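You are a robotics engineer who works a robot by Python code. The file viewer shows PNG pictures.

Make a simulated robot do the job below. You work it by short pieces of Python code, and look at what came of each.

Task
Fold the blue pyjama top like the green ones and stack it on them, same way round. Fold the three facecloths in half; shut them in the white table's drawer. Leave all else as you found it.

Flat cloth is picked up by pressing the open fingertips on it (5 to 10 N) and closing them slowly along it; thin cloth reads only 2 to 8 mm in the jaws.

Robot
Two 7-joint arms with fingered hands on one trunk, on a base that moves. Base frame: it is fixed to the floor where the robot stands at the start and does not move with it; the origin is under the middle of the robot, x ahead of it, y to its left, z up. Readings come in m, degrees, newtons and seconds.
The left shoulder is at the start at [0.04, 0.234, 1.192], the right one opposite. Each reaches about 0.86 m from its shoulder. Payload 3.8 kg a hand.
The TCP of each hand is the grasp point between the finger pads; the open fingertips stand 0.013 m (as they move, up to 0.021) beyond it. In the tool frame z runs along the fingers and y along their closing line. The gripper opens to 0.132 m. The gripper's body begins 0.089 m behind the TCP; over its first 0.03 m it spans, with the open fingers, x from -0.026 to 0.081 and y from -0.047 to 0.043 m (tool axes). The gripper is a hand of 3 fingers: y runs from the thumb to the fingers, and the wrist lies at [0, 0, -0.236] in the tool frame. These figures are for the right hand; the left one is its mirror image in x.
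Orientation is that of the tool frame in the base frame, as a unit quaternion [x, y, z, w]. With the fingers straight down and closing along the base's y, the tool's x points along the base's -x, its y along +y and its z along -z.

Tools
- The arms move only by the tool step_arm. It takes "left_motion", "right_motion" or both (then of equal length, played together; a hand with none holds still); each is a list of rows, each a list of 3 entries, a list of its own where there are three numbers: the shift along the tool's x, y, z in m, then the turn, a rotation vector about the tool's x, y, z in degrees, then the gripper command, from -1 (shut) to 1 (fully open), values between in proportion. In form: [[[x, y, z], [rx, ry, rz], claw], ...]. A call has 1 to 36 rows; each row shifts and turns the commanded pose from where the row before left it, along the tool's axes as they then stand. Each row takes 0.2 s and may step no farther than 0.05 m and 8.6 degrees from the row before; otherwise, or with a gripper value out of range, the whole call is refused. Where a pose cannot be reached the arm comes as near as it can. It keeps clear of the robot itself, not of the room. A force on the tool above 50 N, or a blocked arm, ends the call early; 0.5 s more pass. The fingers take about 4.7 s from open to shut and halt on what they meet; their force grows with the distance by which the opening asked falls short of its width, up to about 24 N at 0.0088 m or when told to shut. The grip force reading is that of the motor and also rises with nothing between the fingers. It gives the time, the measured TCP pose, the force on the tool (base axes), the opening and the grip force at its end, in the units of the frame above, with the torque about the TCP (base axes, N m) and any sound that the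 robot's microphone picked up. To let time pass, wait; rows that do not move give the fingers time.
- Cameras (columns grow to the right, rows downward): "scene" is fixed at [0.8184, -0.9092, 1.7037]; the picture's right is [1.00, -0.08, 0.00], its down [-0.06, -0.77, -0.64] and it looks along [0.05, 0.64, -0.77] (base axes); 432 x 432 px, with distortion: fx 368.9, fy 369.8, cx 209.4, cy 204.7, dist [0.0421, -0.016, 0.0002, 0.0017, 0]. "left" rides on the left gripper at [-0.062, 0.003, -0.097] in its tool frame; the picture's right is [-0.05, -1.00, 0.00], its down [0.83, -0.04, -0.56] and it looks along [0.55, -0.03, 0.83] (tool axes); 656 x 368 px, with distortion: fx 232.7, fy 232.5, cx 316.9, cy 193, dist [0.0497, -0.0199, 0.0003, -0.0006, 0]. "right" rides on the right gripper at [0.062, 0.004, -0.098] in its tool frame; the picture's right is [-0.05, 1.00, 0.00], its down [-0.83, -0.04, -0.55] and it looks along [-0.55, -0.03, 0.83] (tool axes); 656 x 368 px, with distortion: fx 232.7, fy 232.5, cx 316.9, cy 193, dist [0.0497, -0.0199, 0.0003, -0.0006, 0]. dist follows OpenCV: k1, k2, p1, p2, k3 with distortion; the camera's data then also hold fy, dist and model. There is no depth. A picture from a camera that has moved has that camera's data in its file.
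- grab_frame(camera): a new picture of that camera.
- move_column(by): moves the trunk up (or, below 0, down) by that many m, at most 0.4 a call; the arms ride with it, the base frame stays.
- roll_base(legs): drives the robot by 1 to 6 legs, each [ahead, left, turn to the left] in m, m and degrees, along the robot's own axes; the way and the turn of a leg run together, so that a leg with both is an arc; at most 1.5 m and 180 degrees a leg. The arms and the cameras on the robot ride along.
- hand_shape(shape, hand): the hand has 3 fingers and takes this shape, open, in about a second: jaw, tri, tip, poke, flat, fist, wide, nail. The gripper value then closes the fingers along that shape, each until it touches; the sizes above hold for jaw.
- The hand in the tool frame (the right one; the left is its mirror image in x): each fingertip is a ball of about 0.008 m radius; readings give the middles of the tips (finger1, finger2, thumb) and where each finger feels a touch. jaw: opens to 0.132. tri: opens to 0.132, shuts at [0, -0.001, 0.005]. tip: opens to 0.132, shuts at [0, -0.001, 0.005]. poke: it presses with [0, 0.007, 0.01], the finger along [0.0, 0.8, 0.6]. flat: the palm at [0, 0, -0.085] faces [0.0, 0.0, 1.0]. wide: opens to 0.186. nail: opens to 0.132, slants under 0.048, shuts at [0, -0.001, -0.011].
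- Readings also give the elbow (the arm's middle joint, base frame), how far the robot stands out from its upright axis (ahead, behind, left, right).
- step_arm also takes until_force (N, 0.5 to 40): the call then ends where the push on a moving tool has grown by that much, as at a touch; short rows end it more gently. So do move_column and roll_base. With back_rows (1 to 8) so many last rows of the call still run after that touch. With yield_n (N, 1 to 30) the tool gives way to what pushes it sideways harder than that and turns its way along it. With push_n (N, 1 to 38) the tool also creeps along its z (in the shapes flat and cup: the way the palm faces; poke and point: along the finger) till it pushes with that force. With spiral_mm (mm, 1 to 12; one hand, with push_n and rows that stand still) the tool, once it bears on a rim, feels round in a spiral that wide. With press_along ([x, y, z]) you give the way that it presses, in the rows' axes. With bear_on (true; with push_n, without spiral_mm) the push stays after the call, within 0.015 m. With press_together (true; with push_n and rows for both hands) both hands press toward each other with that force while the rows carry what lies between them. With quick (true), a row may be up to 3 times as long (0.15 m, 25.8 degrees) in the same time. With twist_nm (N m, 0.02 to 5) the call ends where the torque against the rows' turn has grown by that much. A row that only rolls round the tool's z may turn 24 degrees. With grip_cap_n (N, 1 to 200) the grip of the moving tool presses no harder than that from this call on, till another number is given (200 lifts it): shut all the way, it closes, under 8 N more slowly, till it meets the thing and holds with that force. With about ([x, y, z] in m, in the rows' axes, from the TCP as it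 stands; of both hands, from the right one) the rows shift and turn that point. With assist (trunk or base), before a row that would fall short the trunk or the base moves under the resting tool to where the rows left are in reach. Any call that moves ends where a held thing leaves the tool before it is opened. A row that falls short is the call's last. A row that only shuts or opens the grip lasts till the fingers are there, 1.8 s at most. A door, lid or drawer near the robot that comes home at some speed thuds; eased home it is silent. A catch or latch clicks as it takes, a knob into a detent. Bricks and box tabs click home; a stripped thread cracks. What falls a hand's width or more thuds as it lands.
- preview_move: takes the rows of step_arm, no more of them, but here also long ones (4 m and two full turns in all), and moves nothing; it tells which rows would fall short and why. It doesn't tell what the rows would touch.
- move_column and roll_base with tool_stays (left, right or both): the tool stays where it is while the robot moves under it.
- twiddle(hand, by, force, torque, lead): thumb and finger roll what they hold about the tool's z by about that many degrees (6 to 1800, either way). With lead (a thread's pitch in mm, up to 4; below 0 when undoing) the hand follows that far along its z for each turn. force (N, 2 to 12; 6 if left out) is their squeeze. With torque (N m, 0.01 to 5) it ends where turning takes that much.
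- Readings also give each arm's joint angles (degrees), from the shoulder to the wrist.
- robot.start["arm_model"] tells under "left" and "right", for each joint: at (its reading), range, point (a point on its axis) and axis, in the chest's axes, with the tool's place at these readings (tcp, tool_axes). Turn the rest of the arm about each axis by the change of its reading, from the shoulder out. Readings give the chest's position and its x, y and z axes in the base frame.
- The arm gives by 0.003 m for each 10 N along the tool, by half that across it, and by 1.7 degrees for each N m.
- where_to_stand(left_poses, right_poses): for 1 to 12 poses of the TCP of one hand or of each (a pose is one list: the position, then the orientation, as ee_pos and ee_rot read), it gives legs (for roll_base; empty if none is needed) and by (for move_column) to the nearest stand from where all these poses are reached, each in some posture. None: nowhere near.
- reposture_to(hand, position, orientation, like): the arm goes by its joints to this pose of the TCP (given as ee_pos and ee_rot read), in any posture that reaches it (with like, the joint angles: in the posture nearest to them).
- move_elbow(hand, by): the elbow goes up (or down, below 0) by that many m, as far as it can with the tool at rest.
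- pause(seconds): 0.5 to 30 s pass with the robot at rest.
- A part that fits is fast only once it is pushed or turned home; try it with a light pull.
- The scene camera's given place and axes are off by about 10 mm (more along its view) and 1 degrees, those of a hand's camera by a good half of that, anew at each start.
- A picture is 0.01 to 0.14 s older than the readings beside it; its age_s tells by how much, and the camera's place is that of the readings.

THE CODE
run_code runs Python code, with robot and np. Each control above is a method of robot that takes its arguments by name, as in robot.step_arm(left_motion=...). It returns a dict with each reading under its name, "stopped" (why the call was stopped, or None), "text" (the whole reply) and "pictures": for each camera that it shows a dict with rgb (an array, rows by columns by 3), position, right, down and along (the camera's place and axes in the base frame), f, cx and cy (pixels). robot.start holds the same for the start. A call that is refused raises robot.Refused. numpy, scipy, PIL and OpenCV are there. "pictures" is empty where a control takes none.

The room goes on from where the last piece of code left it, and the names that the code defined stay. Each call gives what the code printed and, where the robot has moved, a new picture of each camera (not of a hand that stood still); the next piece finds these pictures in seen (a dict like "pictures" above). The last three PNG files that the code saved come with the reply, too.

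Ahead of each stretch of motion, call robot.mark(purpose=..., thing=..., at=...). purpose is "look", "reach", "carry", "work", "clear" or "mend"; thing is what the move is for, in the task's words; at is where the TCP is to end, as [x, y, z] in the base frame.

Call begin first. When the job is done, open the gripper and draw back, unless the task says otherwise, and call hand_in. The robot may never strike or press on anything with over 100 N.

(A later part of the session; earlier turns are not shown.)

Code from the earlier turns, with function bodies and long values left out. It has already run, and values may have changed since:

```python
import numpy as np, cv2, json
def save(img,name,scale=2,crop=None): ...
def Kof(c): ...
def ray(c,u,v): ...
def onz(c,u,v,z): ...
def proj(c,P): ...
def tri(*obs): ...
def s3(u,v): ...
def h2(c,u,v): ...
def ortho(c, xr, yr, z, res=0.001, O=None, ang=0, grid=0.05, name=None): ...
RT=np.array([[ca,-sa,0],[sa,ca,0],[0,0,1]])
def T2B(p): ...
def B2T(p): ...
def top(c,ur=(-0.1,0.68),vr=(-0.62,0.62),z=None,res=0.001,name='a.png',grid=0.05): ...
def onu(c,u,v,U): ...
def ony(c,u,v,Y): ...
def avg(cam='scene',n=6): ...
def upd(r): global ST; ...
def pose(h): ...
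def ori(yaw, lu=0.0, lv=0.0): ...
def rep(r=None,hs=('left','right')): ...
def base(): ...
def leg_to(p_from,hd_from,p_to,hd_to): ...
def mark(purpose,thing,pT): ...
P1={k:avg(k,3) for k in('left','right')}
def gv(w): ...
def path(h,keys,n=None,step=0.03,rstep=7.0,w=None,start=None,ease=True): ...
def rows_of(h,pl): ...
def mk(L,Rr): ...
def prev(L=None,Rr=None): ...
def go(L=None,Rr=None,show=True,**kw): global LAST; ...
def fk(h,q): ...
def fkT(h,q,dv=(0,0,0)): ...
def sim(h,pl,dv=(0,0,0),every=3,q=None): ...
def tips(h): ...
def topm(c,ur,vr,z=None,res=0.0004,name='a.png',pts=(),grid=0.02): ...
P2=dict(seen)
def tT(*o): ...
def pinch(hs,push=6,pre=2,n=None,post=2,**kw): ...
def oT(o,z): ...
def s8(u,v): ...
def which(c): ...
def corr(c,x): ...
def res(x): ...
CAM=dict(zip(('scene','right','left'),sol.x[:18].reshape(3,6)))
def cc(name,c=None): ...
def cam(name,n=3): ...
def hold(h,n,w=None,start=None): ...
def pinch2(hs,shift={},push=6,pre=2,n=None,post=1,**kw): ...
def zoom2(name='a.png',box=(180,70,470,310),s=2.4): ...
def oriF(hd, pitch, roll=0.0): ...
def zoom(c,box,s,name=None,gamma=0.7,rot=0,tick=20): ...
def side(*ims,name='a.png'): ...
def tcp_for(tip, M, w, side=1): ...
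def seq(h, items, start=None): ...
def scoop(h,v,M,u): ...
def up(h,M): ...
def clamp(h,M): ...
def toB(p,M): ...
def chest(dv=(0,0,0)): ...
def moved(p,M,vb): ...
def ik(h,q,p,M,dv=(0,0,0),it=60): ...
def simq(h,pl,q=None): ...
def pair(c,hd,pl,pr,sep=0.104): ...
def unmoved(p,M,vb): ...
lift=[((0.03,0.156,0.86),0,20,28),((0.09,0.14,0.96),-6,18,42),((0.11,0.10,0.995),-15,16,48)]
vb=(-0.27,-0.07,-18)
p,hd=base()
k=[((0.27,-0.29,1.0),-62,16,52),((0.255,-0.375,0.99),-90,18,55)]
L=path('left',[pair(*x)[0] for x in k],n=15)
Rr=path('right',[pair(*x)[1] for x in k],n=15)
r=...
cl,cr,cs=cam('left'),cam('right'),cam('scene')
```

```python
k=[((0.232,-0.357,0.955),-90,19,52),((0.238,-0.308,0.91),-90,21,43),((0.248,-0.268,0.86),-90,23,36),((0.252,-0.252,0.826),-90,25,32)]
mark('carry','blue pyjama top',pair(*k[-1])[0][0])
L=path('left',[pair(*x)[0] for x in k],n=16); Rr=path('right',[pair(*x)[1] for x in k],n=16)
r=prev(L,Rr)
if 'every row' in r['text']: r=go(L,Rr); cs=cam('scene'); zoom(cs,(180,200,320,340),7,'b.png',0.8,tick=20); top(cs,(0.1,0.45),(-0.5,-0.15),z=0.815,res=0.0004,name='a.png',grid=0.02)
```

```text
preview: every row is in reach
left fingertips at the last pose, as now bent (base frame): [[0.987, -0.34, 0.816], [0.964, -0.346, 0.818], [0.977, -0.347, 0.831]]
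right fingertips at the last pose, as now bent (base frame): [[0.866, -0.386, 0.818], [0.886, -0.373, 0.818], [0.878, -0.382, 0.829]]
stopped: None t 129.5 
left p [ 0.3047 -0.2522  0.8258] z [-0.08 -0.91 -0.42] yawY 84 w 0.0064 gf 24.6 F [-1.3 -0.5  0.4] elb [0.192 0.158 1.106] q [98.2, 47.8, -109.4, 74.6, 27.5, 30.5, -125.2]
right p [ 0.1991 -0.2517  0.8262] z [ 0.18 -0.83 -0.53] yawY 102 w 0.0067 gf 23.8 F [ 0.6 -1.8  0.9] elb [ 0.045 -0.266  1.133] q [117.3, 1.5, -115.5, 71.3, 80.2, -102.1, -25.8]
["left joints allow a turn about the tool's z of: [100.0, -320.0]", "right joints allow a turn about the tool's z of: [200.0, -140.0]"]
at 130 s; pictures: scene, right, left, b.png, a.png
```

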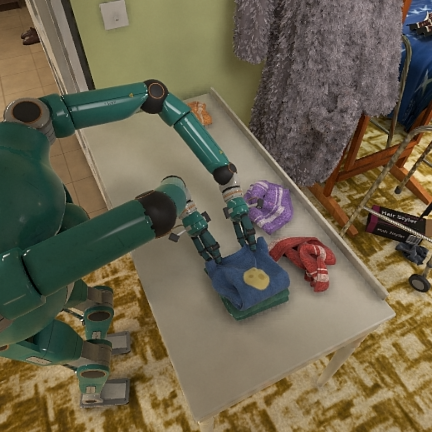

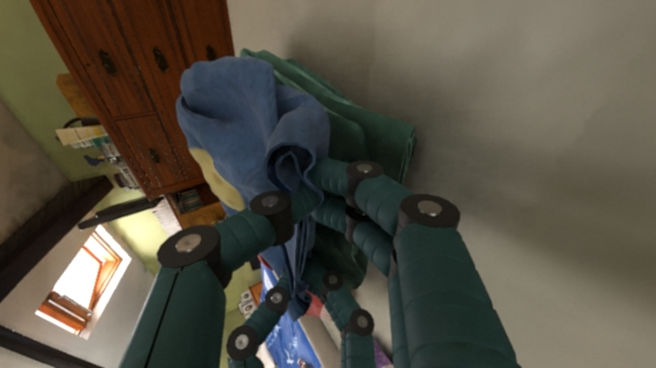

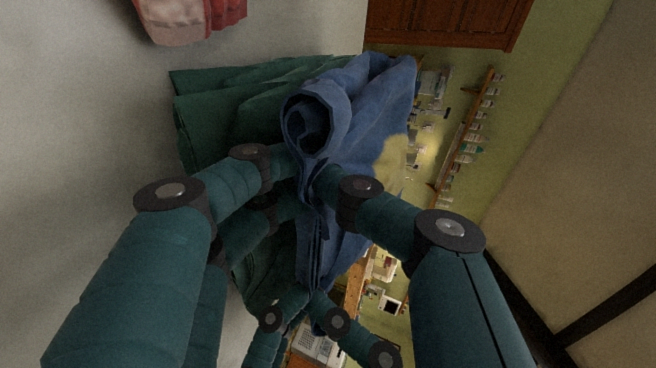

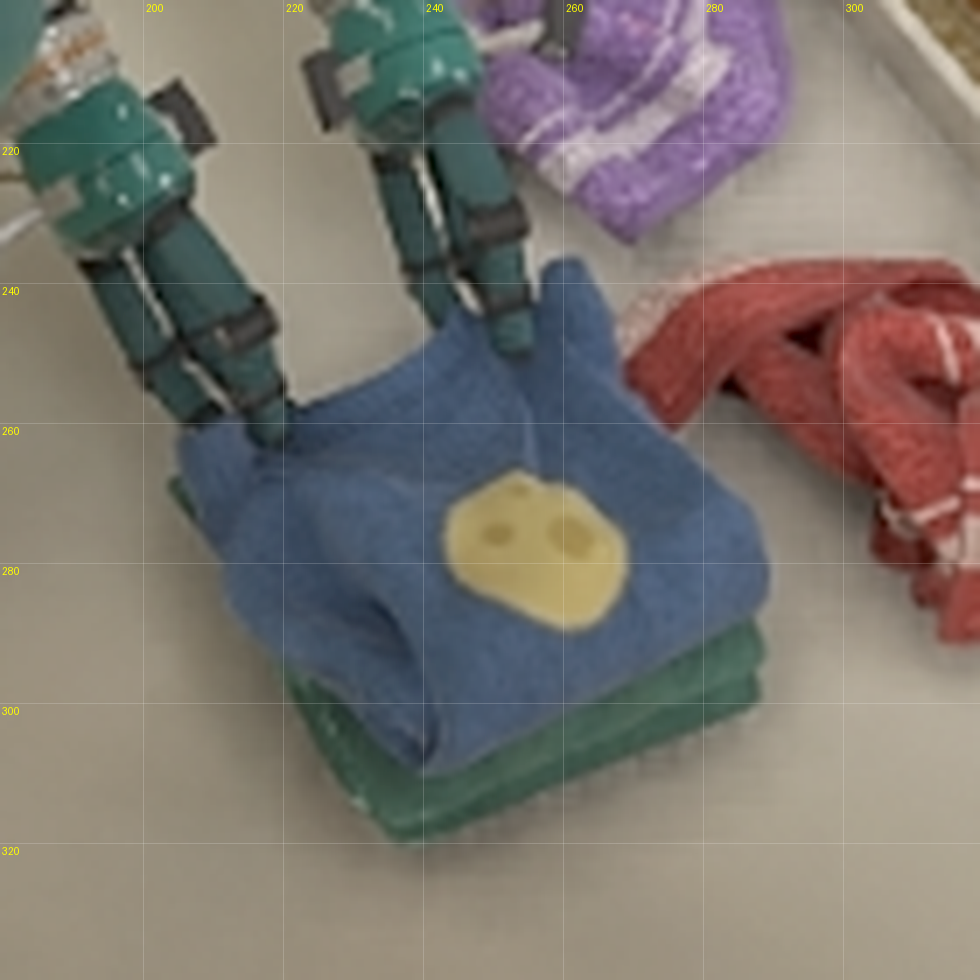

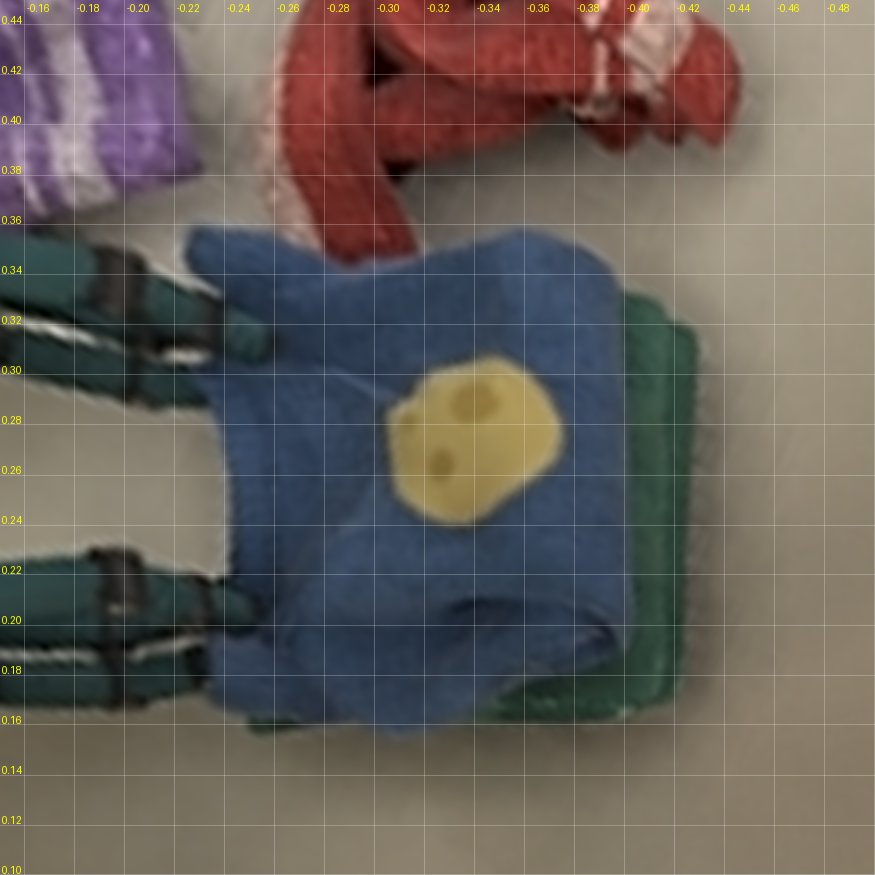

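```python
def slide_out(h):
    p,M=pose(h); t=tips(h)[:2].mean(0); t=t+(-0.003,-0.002,0); t[2]=0.808
    return seq(h,[(tcp_for(t,M,0.0),M,0.0,2),(tcp_for(t,M,0.026),M,0.026,6),(tcp_for(t+(0,0.02,-0.003),M,0.036),M,0.036,3),(tcp_for(t+(0,0.06,0.0),M,0.05),M,0.05,3)])
L=slide_out('left');Rr=slide_out('right')
mark('clear','blue pyjama top',L[-1][0])
r=prev(L,Rr)
if 'every row' in r['text']: r=go(L,Rr); cs=cam('scene'); zoom(cs,(180,200,320,340),7,'b.png',0.8,tick=20); top(cs,(0.1,0.45),(-0.5,-0.15),z=0.815,res=0.0004,name='a.png',grid=0.02)
```

```text
preview: every row is in reach
left fingertips at the last pose, as now bent (base frame): [[0.967, -0.295, 0.831], [0.943, -0.302, 0.833], [0.956, -0.303, 0.845]]
right fingertips at the last pose, as now bent (base frame): [[0.849, -0.343, 0.83], [0.869, -0.33, 0.83], [0.861, -0.339, 0.841]]
stopped: None t 133.1 
left p [ 0.3009 -0.2025  0.8407] z [-0.08 -0.91 -0.42] yawY 85 w 0.0496 gf 0.0 F [ 1.  -0.6 -0.4] elb [0.185 0.205 1.123] q [98.0, 56.6, -109.0, 82.3, 24.6, 31.1, -125.2]
right p [ 0.1984 -0.2051  0.838 ] z [ 0.18 -0.83 -0.53] yawY 102 w 0.0505 gf 0.0 F [-1.7 -1.8  0.2] elb [ 0.037 -0.229  1.129] q [118.2, -5.1, -113.2, 63.7, 82.3, -104.9, -28.3]
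["left joints allow a turn about the tool's z of: [100.0, -320.0]", "right joints allow a turn about the tool's z of: [200.0, -140.0]"]
at 133 s; pictures: scene, right, left, b.png, a.png
```

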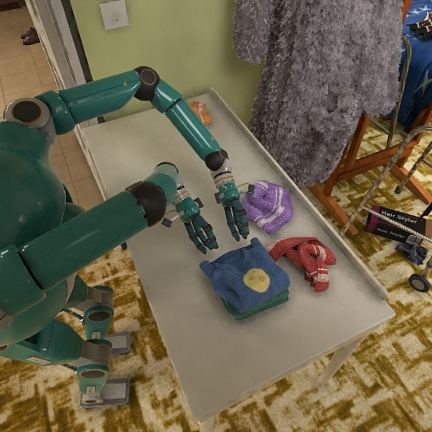

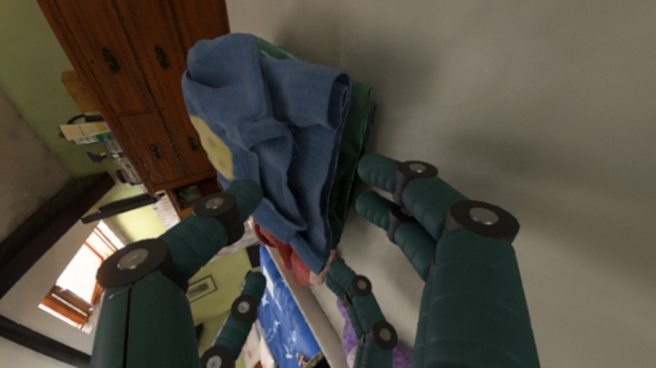

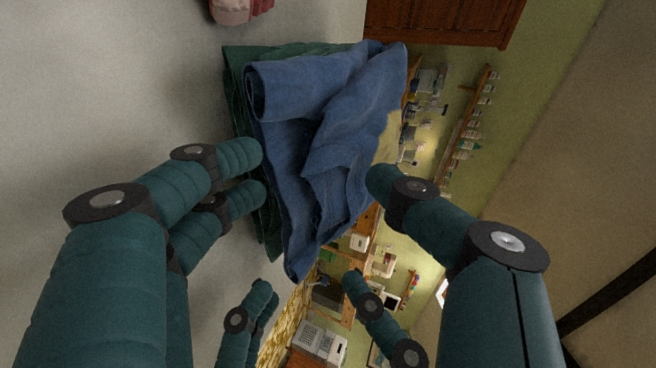

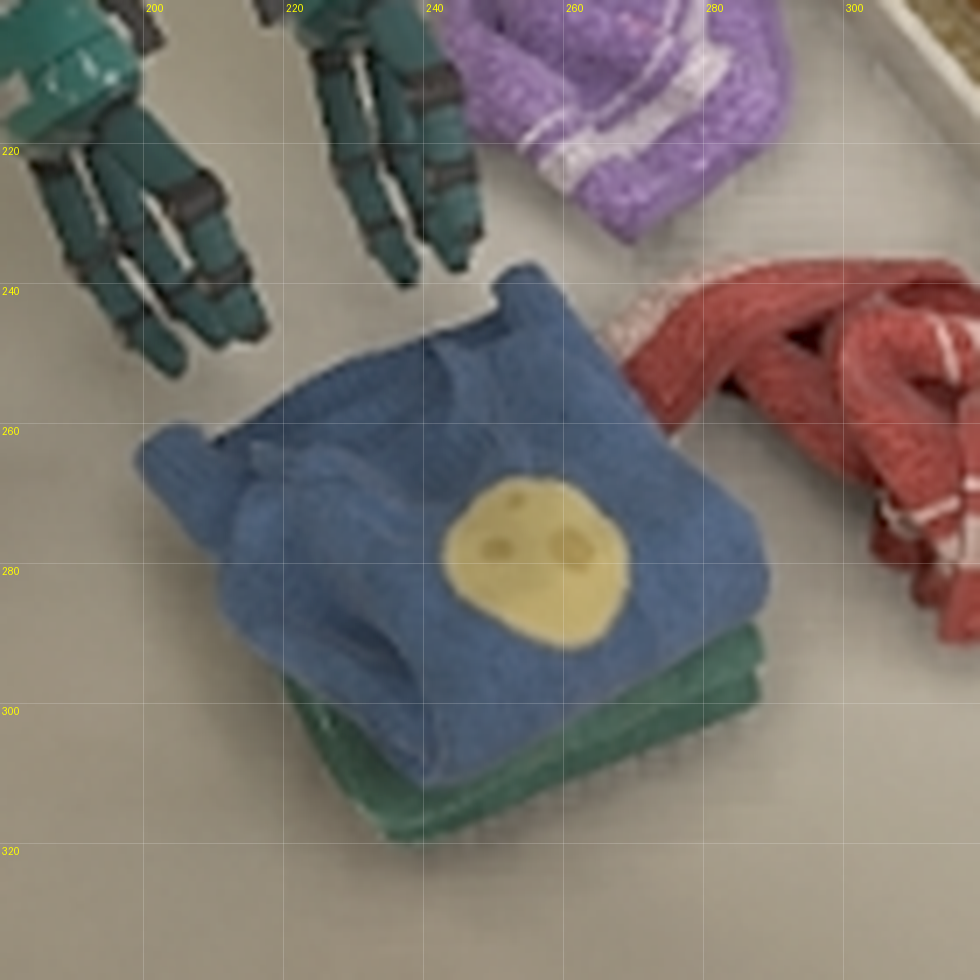

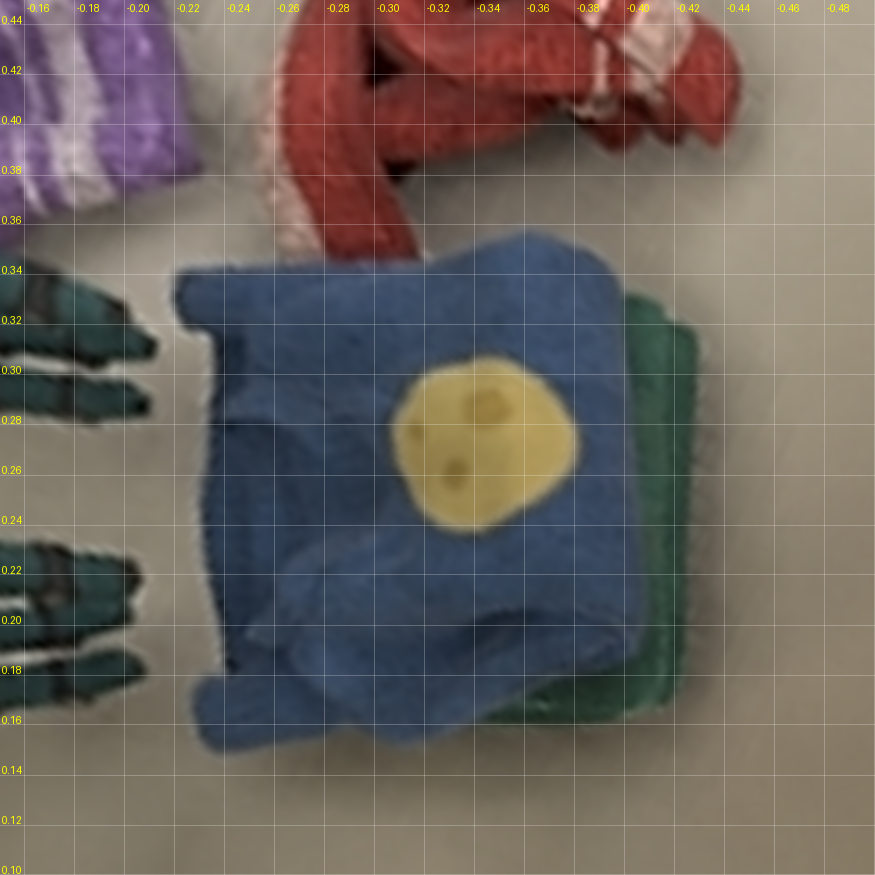

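```python
cl,cr=cam('left'),cam('right')
def onv(c,px,V):
    o,d=ray(c,*px);o=B2T(o);d=RT.T@d; return o+d*(V-o[1])/d[1]
for px in[(406,60),(403,110),(400,150)]: print(onv(cl,px,-0.36),onv(cl,px,-0.39))
for px in[(183,80),(187,110),(195,135)]: print(onv(cr,px,-0.36),onv(cr,px,-0.39))
print(tT((cs,259,278),(cr,214,152)))
zoom(cam('scene',8),(235,170,305,240),14,'a.png',0.9,tick=10)
side(zoom(P1['right'],(235,230,375,325),5,gamma=.9),zoom(corr(P2['right'],CAM['right']),(60,300,260,368),3.5,gamma=.9),name='b.png')
```

```text
[ 0.331  -0.36    0.8513] [ 0.3264 -0.39    0.8481]
[ 0.2902 -0.36    0.8585] [ 0.2804 -0.39    0.8562]
[ 0.2492 -0.36    0.865 ] [ 0.2343 -0.39    0.8635]
[ 0.1926 -0.36    0.8647] [ 0.2026 -0.39    0.8613]
[ 0.2169 -0.36    0.8687] [ 0.2302 -0.39    0.8659]
[ 0.2414 -0.36    0.8688] [ 0.258 -0.39   0.866]
(array([ 0.2653, -0.3604,  0.8567]), [0.0007, 0.0007])
at 133 s; pictures: a.png, b.png
```

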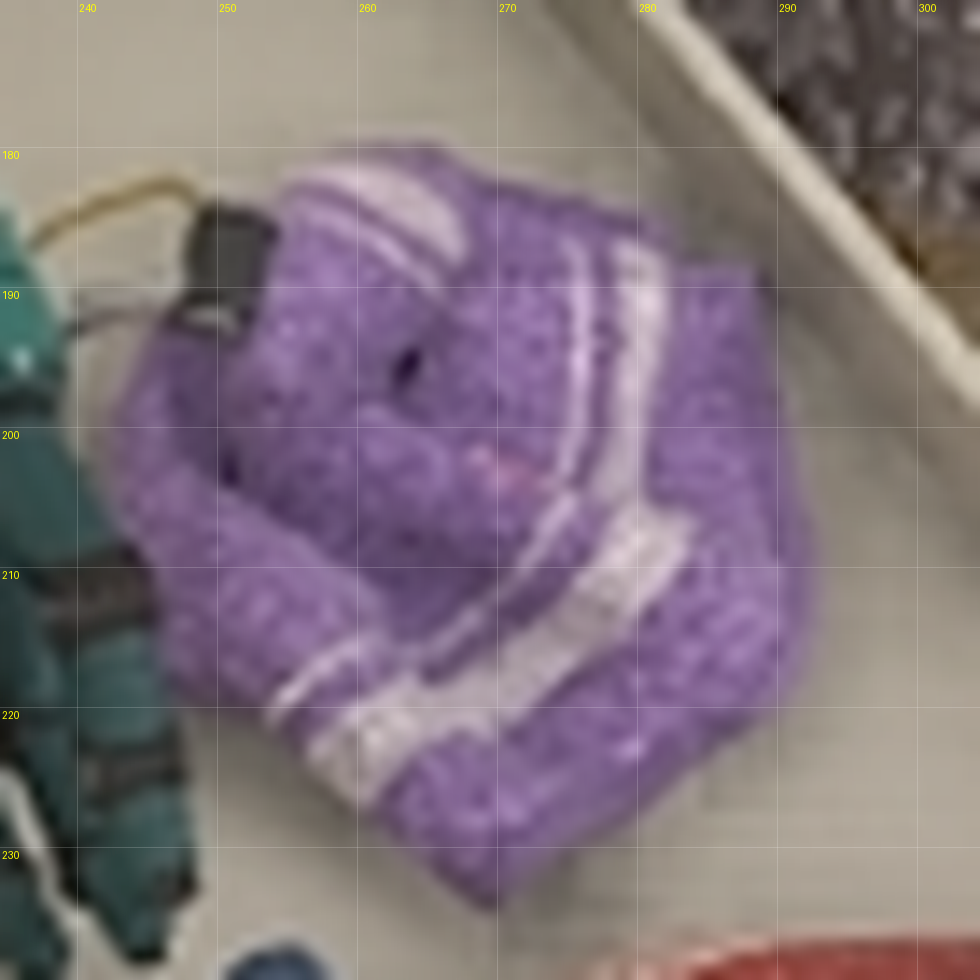

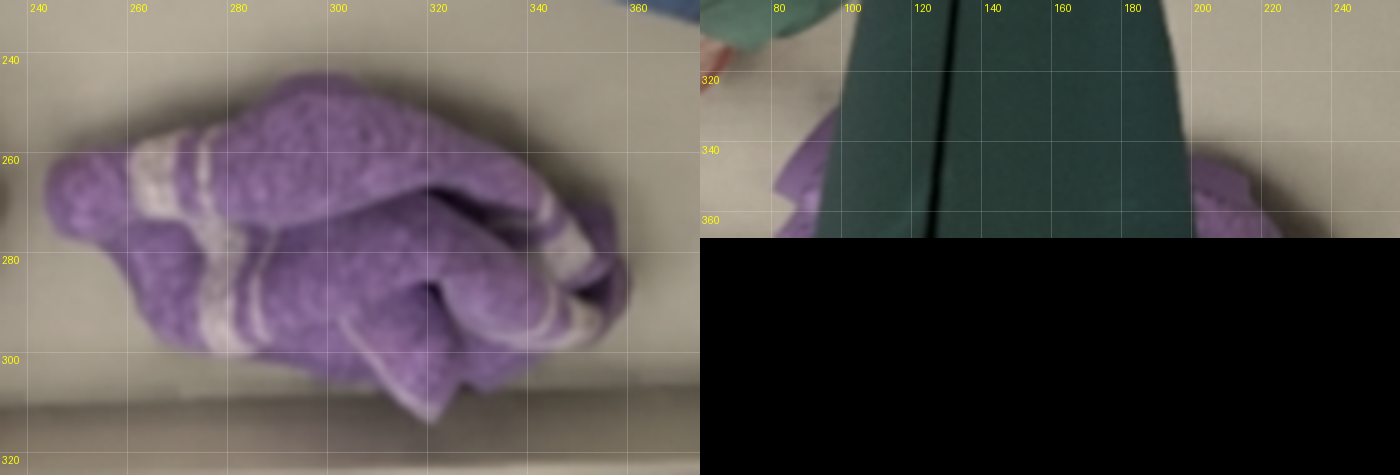

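```python
def over(h,u):
    p,M=pose(h); t=tips(h)[:2].mean(0)
    return path(h,[(tcp_for((t[0],t[1]-0.01,0.865),M,0.05),M),(tcp_for((u,-0.30,0.893),M,0.05),M),(tcp_for((u,-0.385,0.885),M,0.05),M)],n=9)
L=over('left',0.308);Rr=over('right',0.213)
L+=seq('left',[(L[-1][0]+(0,0,-0.06),None,None,4)],L[-1]);Rr+=seq('right',[(Rr[-1][0]+(0,0,-0.06),None,None,4)],Rr[-1])
mark('work','blue pyjama top',L[-1][0]+(0,0,-0.012))
r=prev(L,Rr)
if 'every row' in r['text']:
    r=go(L,Rr)
    r=go(seq('left',[(pose('left')[0]+(0,0,-0.025),None,None,5)]),seq('right',[(pose('right')[0]+(0,0,-0.025),None,None,5)]),until_force=5)
    print(tips('left'),tips('right'))
```

```text
preview: every row is in reach
left fingertips at the last pose, as now bent (base frame): [[1.038, -0.464, 0.824], [1.014, -0.47, 0.824], [1.033, -0.493, 0.885]]
right fingertips at the last pose, as now bent (base frame): [[0.927, -0.507, 0.825], [0.947, -0.494, 0.825], [0.956, -0.53, 0.882]]
stopped: None t 136.2 
left p [ 0.3074 -0.3954  0.8574] z [-0.08 -0.9  -0.42] yawY 85 w 0.0487 gf 0.1 F [ 0.2 -0.4  2.6] elb [0.177 0.031 1.104] q [105.1, 25.8, -112.0, 52.4, 27.2, 30.9, -110.4]
right p [ 0.2158 -0.3979  0.8569] z [ 0.18 -0.83 -0.53] yawY 102 w 0.0493 gf 0.1 F [-1.1 -1.7  4.2] elb [ 0.041 -0.365  1.196] q [123.3, 21.1, -125.3, 87.4, 77.2, -90.5, -27.5]
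["left joints allow a turn about the tool's z of: [100.0, -300.0]", "right joints allow a turn about the tool's z of: [210.0, -140.0]"]
stopped: stopped in row 4 (right hand): the force on the tool changed by as much as was asked; the commanded pose now lies on the row's line, as far along as the tool got t 137.5 
left p [ 0.3066 -0.3955  0.85  ] z [-0.08 -0.9  -0.43] yawY 85 w 0.0505 gf 0.1 F [ 0.5 -0.6  2.1] elb [0.175 0.029 1.098] q [104.3, 25.3, -111.6, 51.5, 26.6, 31.1, -110.4]
right p [ 0.2156 -0.3984  0.8502] z [ 0.18 -0.83 -0.53] yawY 102 w 0.0522 gf 0.1 F [-0.8 -2.2  4.1] elb [ 0.042 -0.366  1.191] q [122.5, 20.9, -125.3, 86.8, 76.7, -90.4, -27.3]
["left joints allow a turn about the tool's z of: [100.0, -300.0]", "right joints allow a turn about the tool's z of: [210.0, -140.0]", "stopped in row 4 (right hand): the force on the tool changed by as much as was asked; the commanded pose now lies on the row's line, as far along as the tool got"]
[[ 0.3193 -0.3878  0.8169]
 [ 0.2947 -0.3849  0.8174]
 [ 0.3048 -0.4138  0.8796]] [[ 0.2006 -0.387   0.817 ]
 [ 0.2241 -0.3816  0.8182]
 [ 0.22   -0.4194  0.8771]]
at 138 s; pictures: scene, right, left
```

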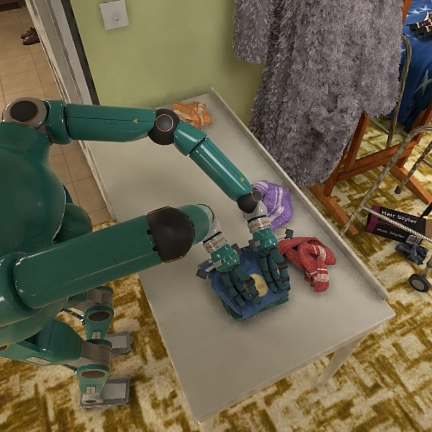

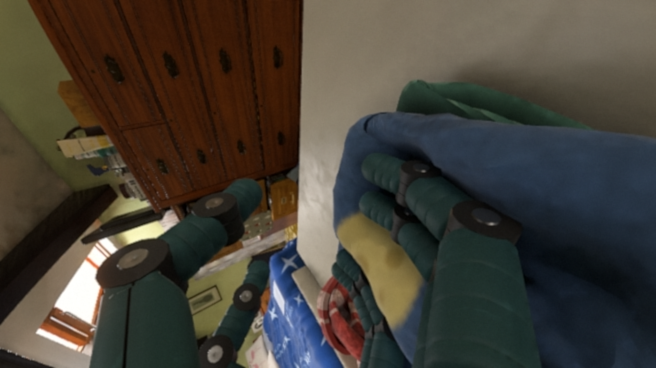

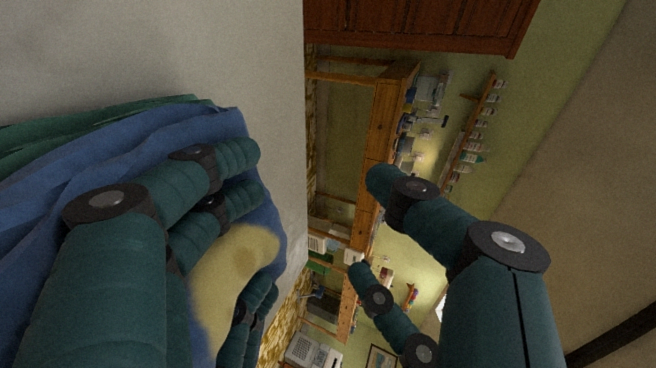

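```python
pl,Ml=pose('left');pr,Mr=pose('right')
L=path('left',[(pl+(0,0.005,0.06),Ml),((0.30,-0.25,0.97),oriF(-70,20)),((0.28,-0.08,0.99),oriF(-30,25)),((0.27,0.05,0.97),oriF(5,55)),((0.27,0.1,0.95),ori(-150,18,-8))],n=26)
Rr=path('right',[(pr+(0,0.005,0.06),Mr),((0.22,-0.33,0.96),oriF(-78,55)),((0.29,-0.2,0.96),ori(98,12,0)),((0.33,-0.13,0.93),ori(92,20,0))],n=26)
sim('left',L,every=5);sim('right',Rr,every=5); r=prev(L,Rr)
```

```text
0 [ 0.31 -0.4   0.86] err 0.000 elb [0.18 0.03 1.11] wr [ 0.33 -0.18  0.96] [ 106.   27. -112.   54.   27.   30. -110.]
5 [ 0.3  -0.31  0.95] err 0.000 elb [0.19 0.17 1.15] wr [ 0.26 -0.1   1.04] [ 104.   53.  -94.   94.   30.   -2. -117.]
10 [ 0.29 -0.16  0.98] err 0.000 elb [0.14 0.31 1.11] wr [0.15 0.01 1.08] [  80.   73.  -67.  131.   17.  -47. -103.]
15 [ 0.28 -0.03  0.99] err 0.008 elb [0.05 0.16 0.86] wr [0.1  0.03 1.13] [  46.   22.   -2.  141.   10. -112. -154.]
20 [0.27 0.06 0.97] err 0.000 elb [0.12 0.32 1.05] wr [0.14 0.05 1.17] [  59.   68.  -21.  135.   56. -112.  -94.]
25 [0.27 0.1  0.95] err 0.000 elb [0.08 0.36 1.03] wr [0.2  0.13 1.17] [  44.   69.   -0.  125.   72. -105.  -87.]
0 [ 0.22 -0.4   0.86] err 0.000 elb [ 0.04 -0.37  1.2 ] wr [ 0.17 -0.2   0.98] [ 123.   21. -125.   88.   77.  -91.  -28.]
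5 [ 0.22 -0.39  0.93] err 0.000 elb [ 0.02 -0.38  1.25] wr [ 0.18 -0.2   1.07] [ 131.   28. -120.   93.   83.  -91.  -33.]
10 [ 0.22 -0.32  0.96] err 0.000 elb [ 0.01 -0.4   1.27] wr [ 0.19 -0.2   1.16] [ 133.   33. -109.   90.   94.  -88.  -42.]
15 [ 0.26 -0.26  0.96] err 0.000 elb [ 0.01 -0.41  1.26] wr [ 0.22 -0.2   1.19] [ 130.   33. -100.   82.   99.  -79.  -44.]
20 [ 0.3  -0.18  0.96] err 0.000 elb [ 0.03 -0.39  1.23] wr [ 0.24 -0.19  1.19] [126.  28. -95.  73. 102. -70. -45.]
25 [ 0.33 -0.13  0.93] err 0.000 elb [ 0.04 -0.34  1.21] wr [ 0.25 -0.13  1.15] [125.  18. -97.  65.  96. -64. -36.]
preview: every row is in reach
left fingertips at the last pose, as now bent (base frame): [[0.793, -0.043, 0.932], [0.81, -0.058, 0.938], [0.841, 0.002, 0.949]]
right fingertips at the last pose, as now bent (base frame): [[0.936, -0.193, 0.917], [0.956, -0.184, 0.926], [0.971, -0.251, 0.924]]
at 141 s; pictures: scene
```

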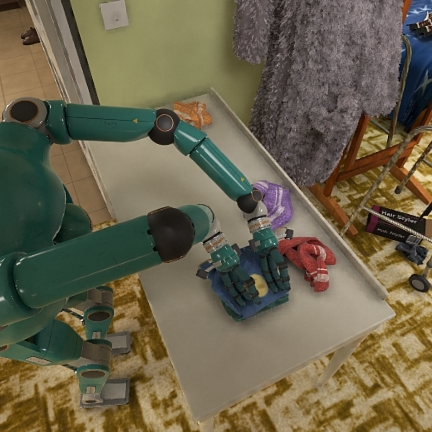

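```python
vb=(-0.25,-0.03,0)
eL=unmoved(np.array((0.33,0.17,0.95)),ori(-135,18,-8),vb); eR=unmoved(np.array((0.33,-0.13,0.93)),ori(92,20,0),vb); print(eL[0],eR[0])
L=path('left',[(pl+(0,0.005,0.06),Ml),((0.35,-0.27,0.97),oriF(-72,22)),((0.37,-0.14,0.98),oriF(-35,35)),eL],n=22)
Rr=path('right',[(pr+(0,0.005,0.06),Mr),((0.23,-0.37,0.96),oriF(-80,55)),eR],n=22)
sim('left',L,every=5);sim('right',Rr,every=5); r=prev(L,Rr)
if 'every row' in r['text']:
    mark('clear','blue pyjama top',eR[0]); r=go(L,Rr)
    mark('reach','purple facecloth',(0.33,-0.13,0.93))
    p,hd=base(); r=upd(robot.roll_base(legs=[leg_to(p,hd,vb[:2],vb[2])])); rep(r); print(base())
    cr=cam('right',4); zoom(cr,(150,40,500,330),3.5,'a.png',0.9)
```

```text
[ 0.3447 -0.0642  0.95  ] [ 0.251  -0.3492  0.93  ]
0 [ 0.31 -0.4   0.87] err 0.000 elb [0.18 0.03 1.11] wr [ 0.33 -0.18  0.97] [ 106.   27. -112.   54.   27.   30. -109.]
5 [ 0.34 -0.3   0.96] err 0.000 elb [0.19 0.17 1.17] wr [ 0.29 -0.09  1.06] [ 108.   54. -100.   90.   31.    3. -114.]
10 [ 0.37 -0.16  0.98] err 0.000 elb [0.16 0.26 1.18] wr [ 0.22 -0.02  1.11] [ 105.   71.  -88.  115.   35.  -41. -103.]
15 [ 0.37 -0.09  0.97] err 0.000 elb [0.16 0.26 1.21] wr [ 0.24 -0.02  1.16] [109.  72. -86. 112.  63. -58. -92.]
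20 [ 0.35 -0.06  0.95] err 0.000 elb [0.16 0.26 1.2 ] wr [ 0.28 -0.01  1.17] [109.  71. -83. 102.  89. -66. -81.]
21 [ 0.34 -0.06  0.95] err 0.000 elb [0.16 0.26 1.2 ] wr [ 0.29 -0.01  1.17] [108.  71. -83. 101.  90. -66. -80.]
0 [ 0.22 -0.4   0.86] err 0.000 elb [ 0.04 -0.37  1.2 ] wr [ 0.17 -0.2   0.98] [ 123.   22. -125.   88.   77.  -91.  -28.]
5 [ 0.22 -0.39  0.93] err 0.000 elb [ 0.02 -0.39  1.25] wr [ 0.18 -0.21  1.08] [ 131.   29. -119.   92.   83.  -91.  -34.]
10 [ 0.23 -0.37  0.96] err 0.000 elb [ 0.   -0.43  1.27] wr [ 0.21 -0.24  1.16] [ 132.   38. -111.   88.   93.  -86.  -44.]
15 [ 0.24 -0.36  0.96] err 0.000 elb [-0.02 -0.47  1.27] wr [ 0.2  -0.28  1.17] [ 130.   45. -107.   92.   94.  -76.  -33.]
20 [ 0.25 -0.35  0.93] err 0.000 elb [-0.04 -0.51  1.25] wr [ 0.18 -0.32  1.16] [ 126.   52. -105.   98.   89.  -63.  -20.]
21 [ 0.25 -0.35  0.93] err 0.000 elb [-0.04 -0.51  1.25] wr [ 0.17 -0.32  1.15] [ 125.   53. -105.   99.   89.  -61.  -18.]
preview: every row is in reach
left fingertips at the last pose, as now bent (base frame): [[0.919, -0.169, 0.935], [0.936, -0.185, 0.942], [0.971, -0.127, 0.947]]
right fingertips at the last pose, as now bent (base frame): [[0.948, -0.421, 0.919], [0.971, -0.419, 0.927], [0.964, -0.487, 0.925]]
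stopped: None t 146.3 
left p [ 0.3454 -0.0627  0.947 ] z [ 0.25 -0.23 -0.94] yawY -152 w 0.0499 gf 0.0 F [-0.4 -0.3  0.3] elb [0.161 0.262 1.194] q [105.4, 71.2, -80.2, 101.0, 89.4, -66.8, -79.9]
right p [ 0.2509 -0.3488  0.9283] z [ 0.32 -0.11 -0.94] yawY 74 w 0.0508 gf 0.0 F [-0.5 -0.4  0. ] elb [-0.036 -0.508  1.25 ] q [124.5, 52.5, -104.0, 98.5, 88.1, -62.1, -18.0]
["left joints allow a turn about the tool's z of: [90.0, -250.0]", "right joints allow a turn about the tool's z of: [190.0, -150.0]"]
stopped: None t 148.1 
left p [0.3304 0.1722 0.9466] z [ 0.31 -0.14 -0.94] yawY -134 w 0.0499 gf 0.0 F [-0.6 -0.1 -0.3] elb [0.052 0.423 1.194] q [105.4, 71.2, -80.2, 101.0, 89.4, -66.8, -80.0]
right p [ 0.3306 -0.1288  0.9284] z [ 0.34 -0.01 -0.94] yawY 92 w 0.0508 gf 0.1 F [-0.1 -0.3 -0.2] elb [ 0.107 -0.371  1.25 ] q [124.5, 52.4, -104.0, 98.3, 88.2, -62.2, -18.2]
(array([-0.2486, -0.0273]), 0.40000000000000213)
at 148 s; pictures: scene, right, left, a.png
```

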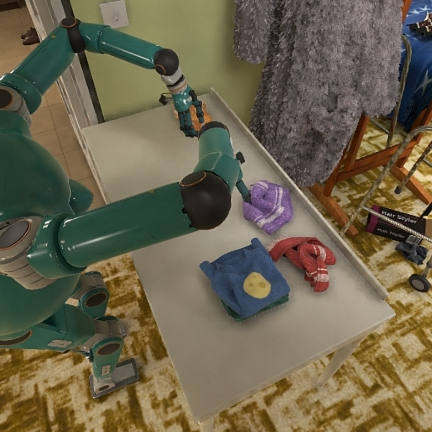

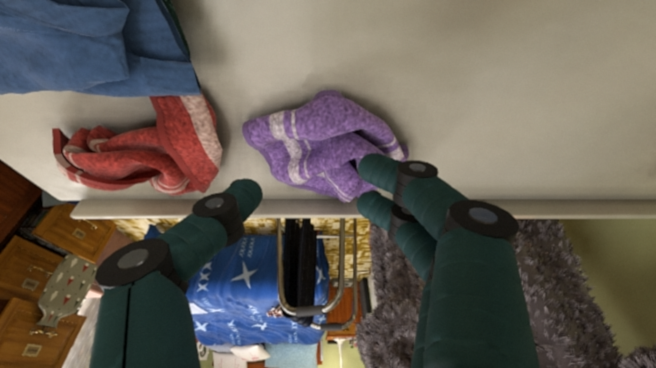

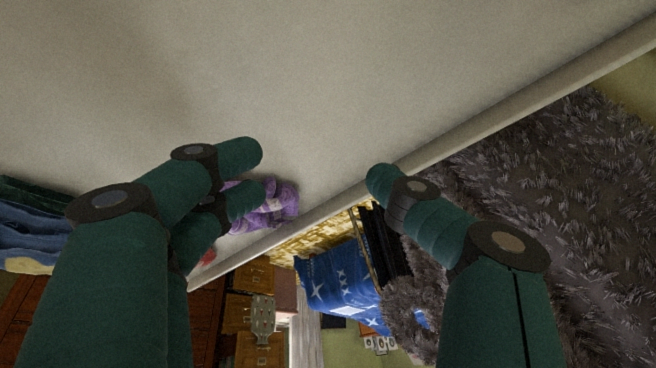

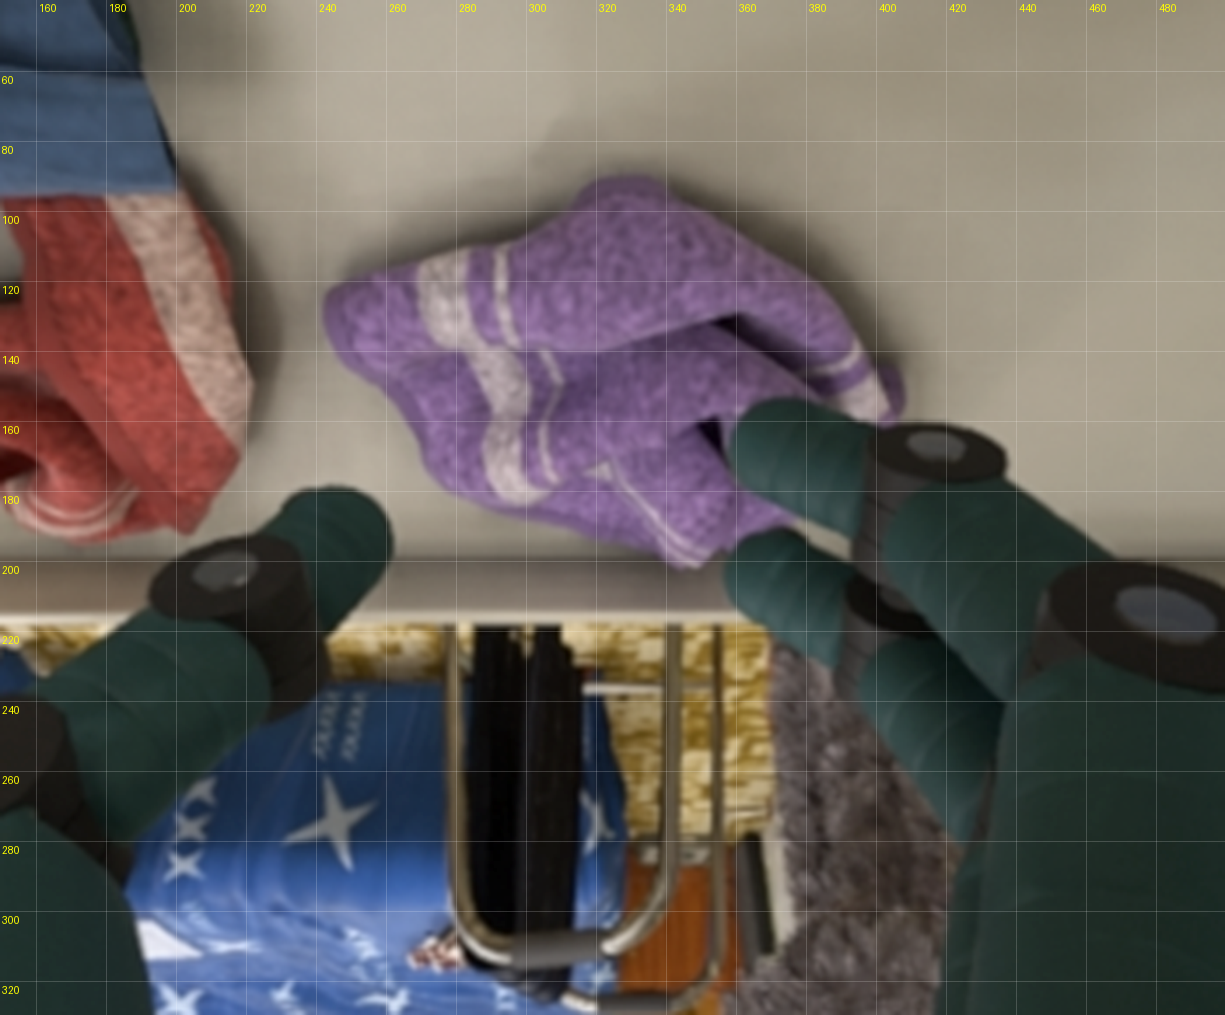

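```python
cl,cs=cam('left',5),cam('scene',8)
print('A',tT((cr,242,128),(cs,269.5,233.5)),'stripe near end',tT((cr,276,113),(cs,258.5,225)))
print('near bump',tT((cr,330,90),(cs,247.5,217)))
print('moon blue',tT((cs,257,286),(cl,22,266)))
for px in[(25,274),(40,274)]: print(onv(cl,px,-0.36))
side(zoom(cl,(0,160,120,290),5,gamma=.7),zoom(cl,(210,160,310,245),7,gamma=.7))
zoom(cs,(190,170,345,330),7,'b.png',0.9)
```

```text
A (array([ 0.4011, -0.2087,  0.7837]), [0.0023, 0.0023]) stripe near end (array([ 0.3843, -0.1678,  0.7844]), [0.0002, 0.0002])
near bump (array([ 0.3774, -0.1093,  0.7578]), [0.0033, 0.0033])
moon blue (array([ 0.2508, -0.3674,  0.8326]), [0.007, 0.007])
[ 0.2525 -0.36    0.8439]
[ 0.2685 -0.36    0.8408]
at 148 s; pictures: a.png, b.png
```

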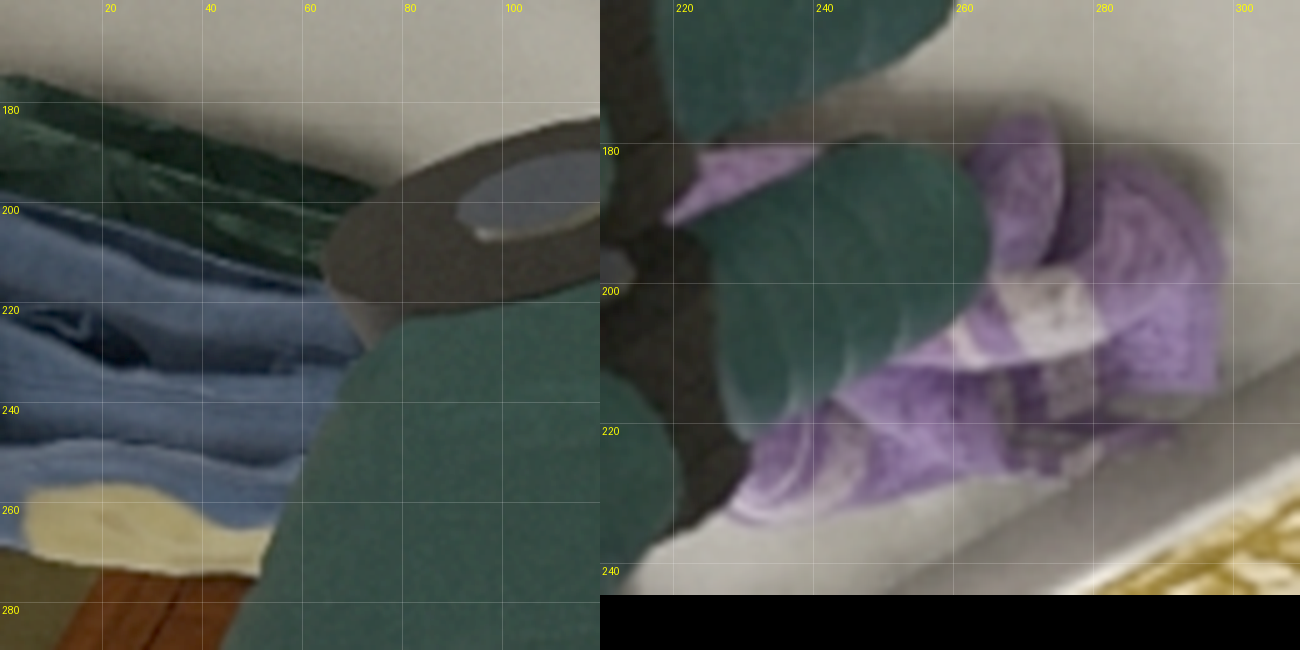

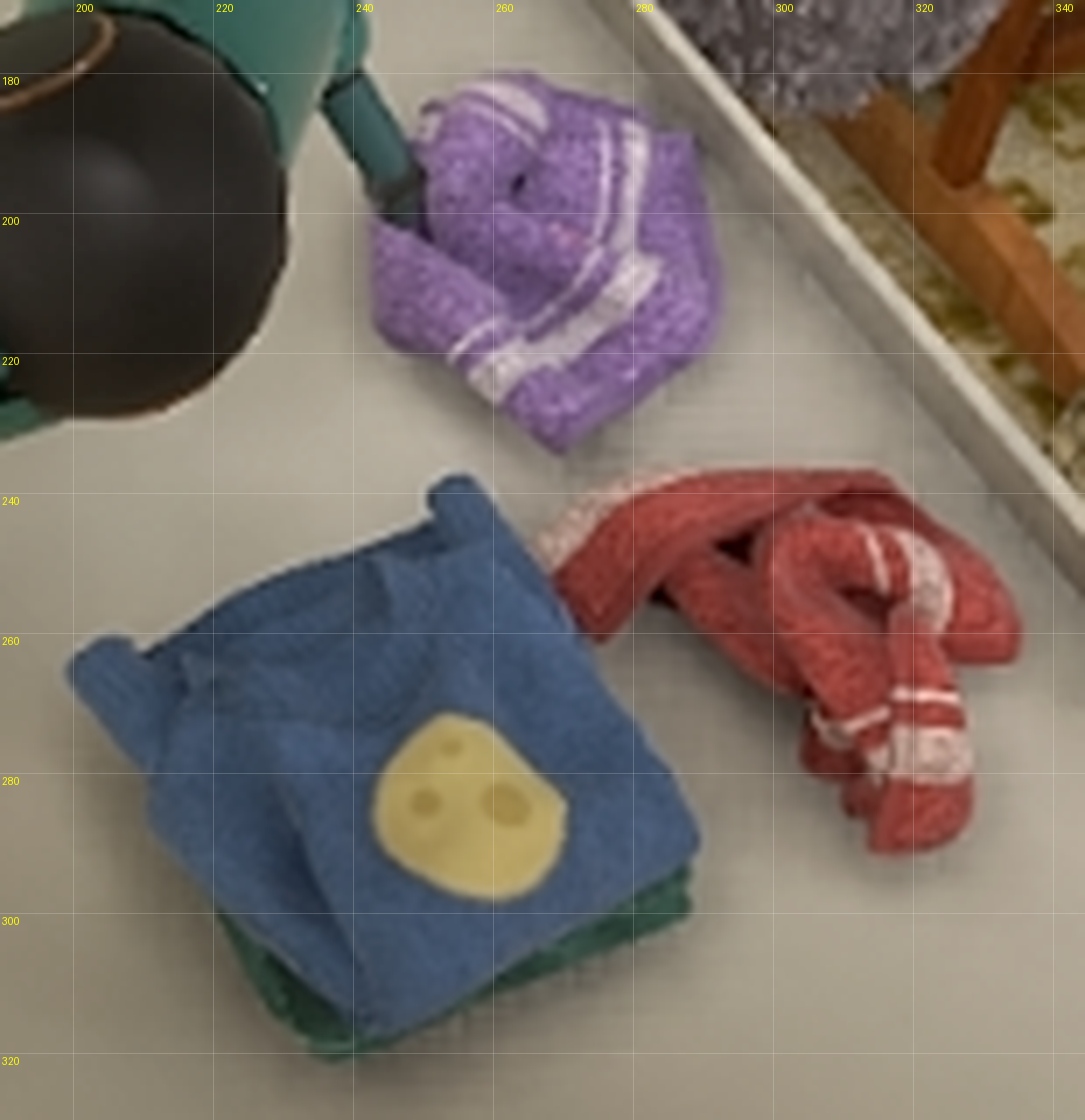

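```python
mark('reach','purple facecloth',(0.408,-0.192,0.778))
Rr=path('right',[((0.39,-0.18,0.88),ori(135,12,0)),((0.405,-0.192,0.825),ori(157,7,-2))],n=12,w=0.052)
sim('right',Rr+[(np.array((0.408,-0.192,0.776)),ori(157,7,-2),0)],every=12); r=prev(None,Rr+[(np.array((0.408,-0.192,0.776)),ori(157,7,-2),0)])
if 'every row' in r['text']:
    r=go(None,Rr); c2=cam('right',4); zoom(c2,(160,40,480,300),3.5,'a.png',0.9); topm(c2,(0.32,0.52),(-0.30,-0.08),0.784,0.0003,'b.png',tips('right'))
```

```text
0 [ 0.34 -0.13  0.93] err 0.000 elb [ 0.11 -0.37  1.25] wr [ 0.26 -0.13  1.15] [ 124.   53. -104.   97.   89.  -62.  -22.]
12 [ 0.41 -0.19  0.78] err 0.000 elb [ 0.14 -0.32  1.12] wr [ 0.38 -0.18  1.01] [ 103.   38. -101.   55.  100.  -62. -118.]
preview: every row is in reach
right fingertips at the last pose, as now bent (base frame): [[1.019, -0.262, 0.767], [1.02, -0.238, 0.767], [1.086, -0.252, 0.776]]
stopped: None t 151.0 
right p [ 0.4039 -0.1924  0.8248] z [ 0.12 -0.04 -0.99] yawY 157 w 0.0522 gf 0.0 F [ 0.1 -0.3  0. ] elb [ 0.136 -0.338  1.15 ] q [107.4, 41.7, -99.0, 60.2, 100.1, -66.6, -116.1]
["right joints allow a turn about the tool's z of: [300.0, -50.0]"]
at 151 s; pictures: scene, right, a.png, b.png
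```

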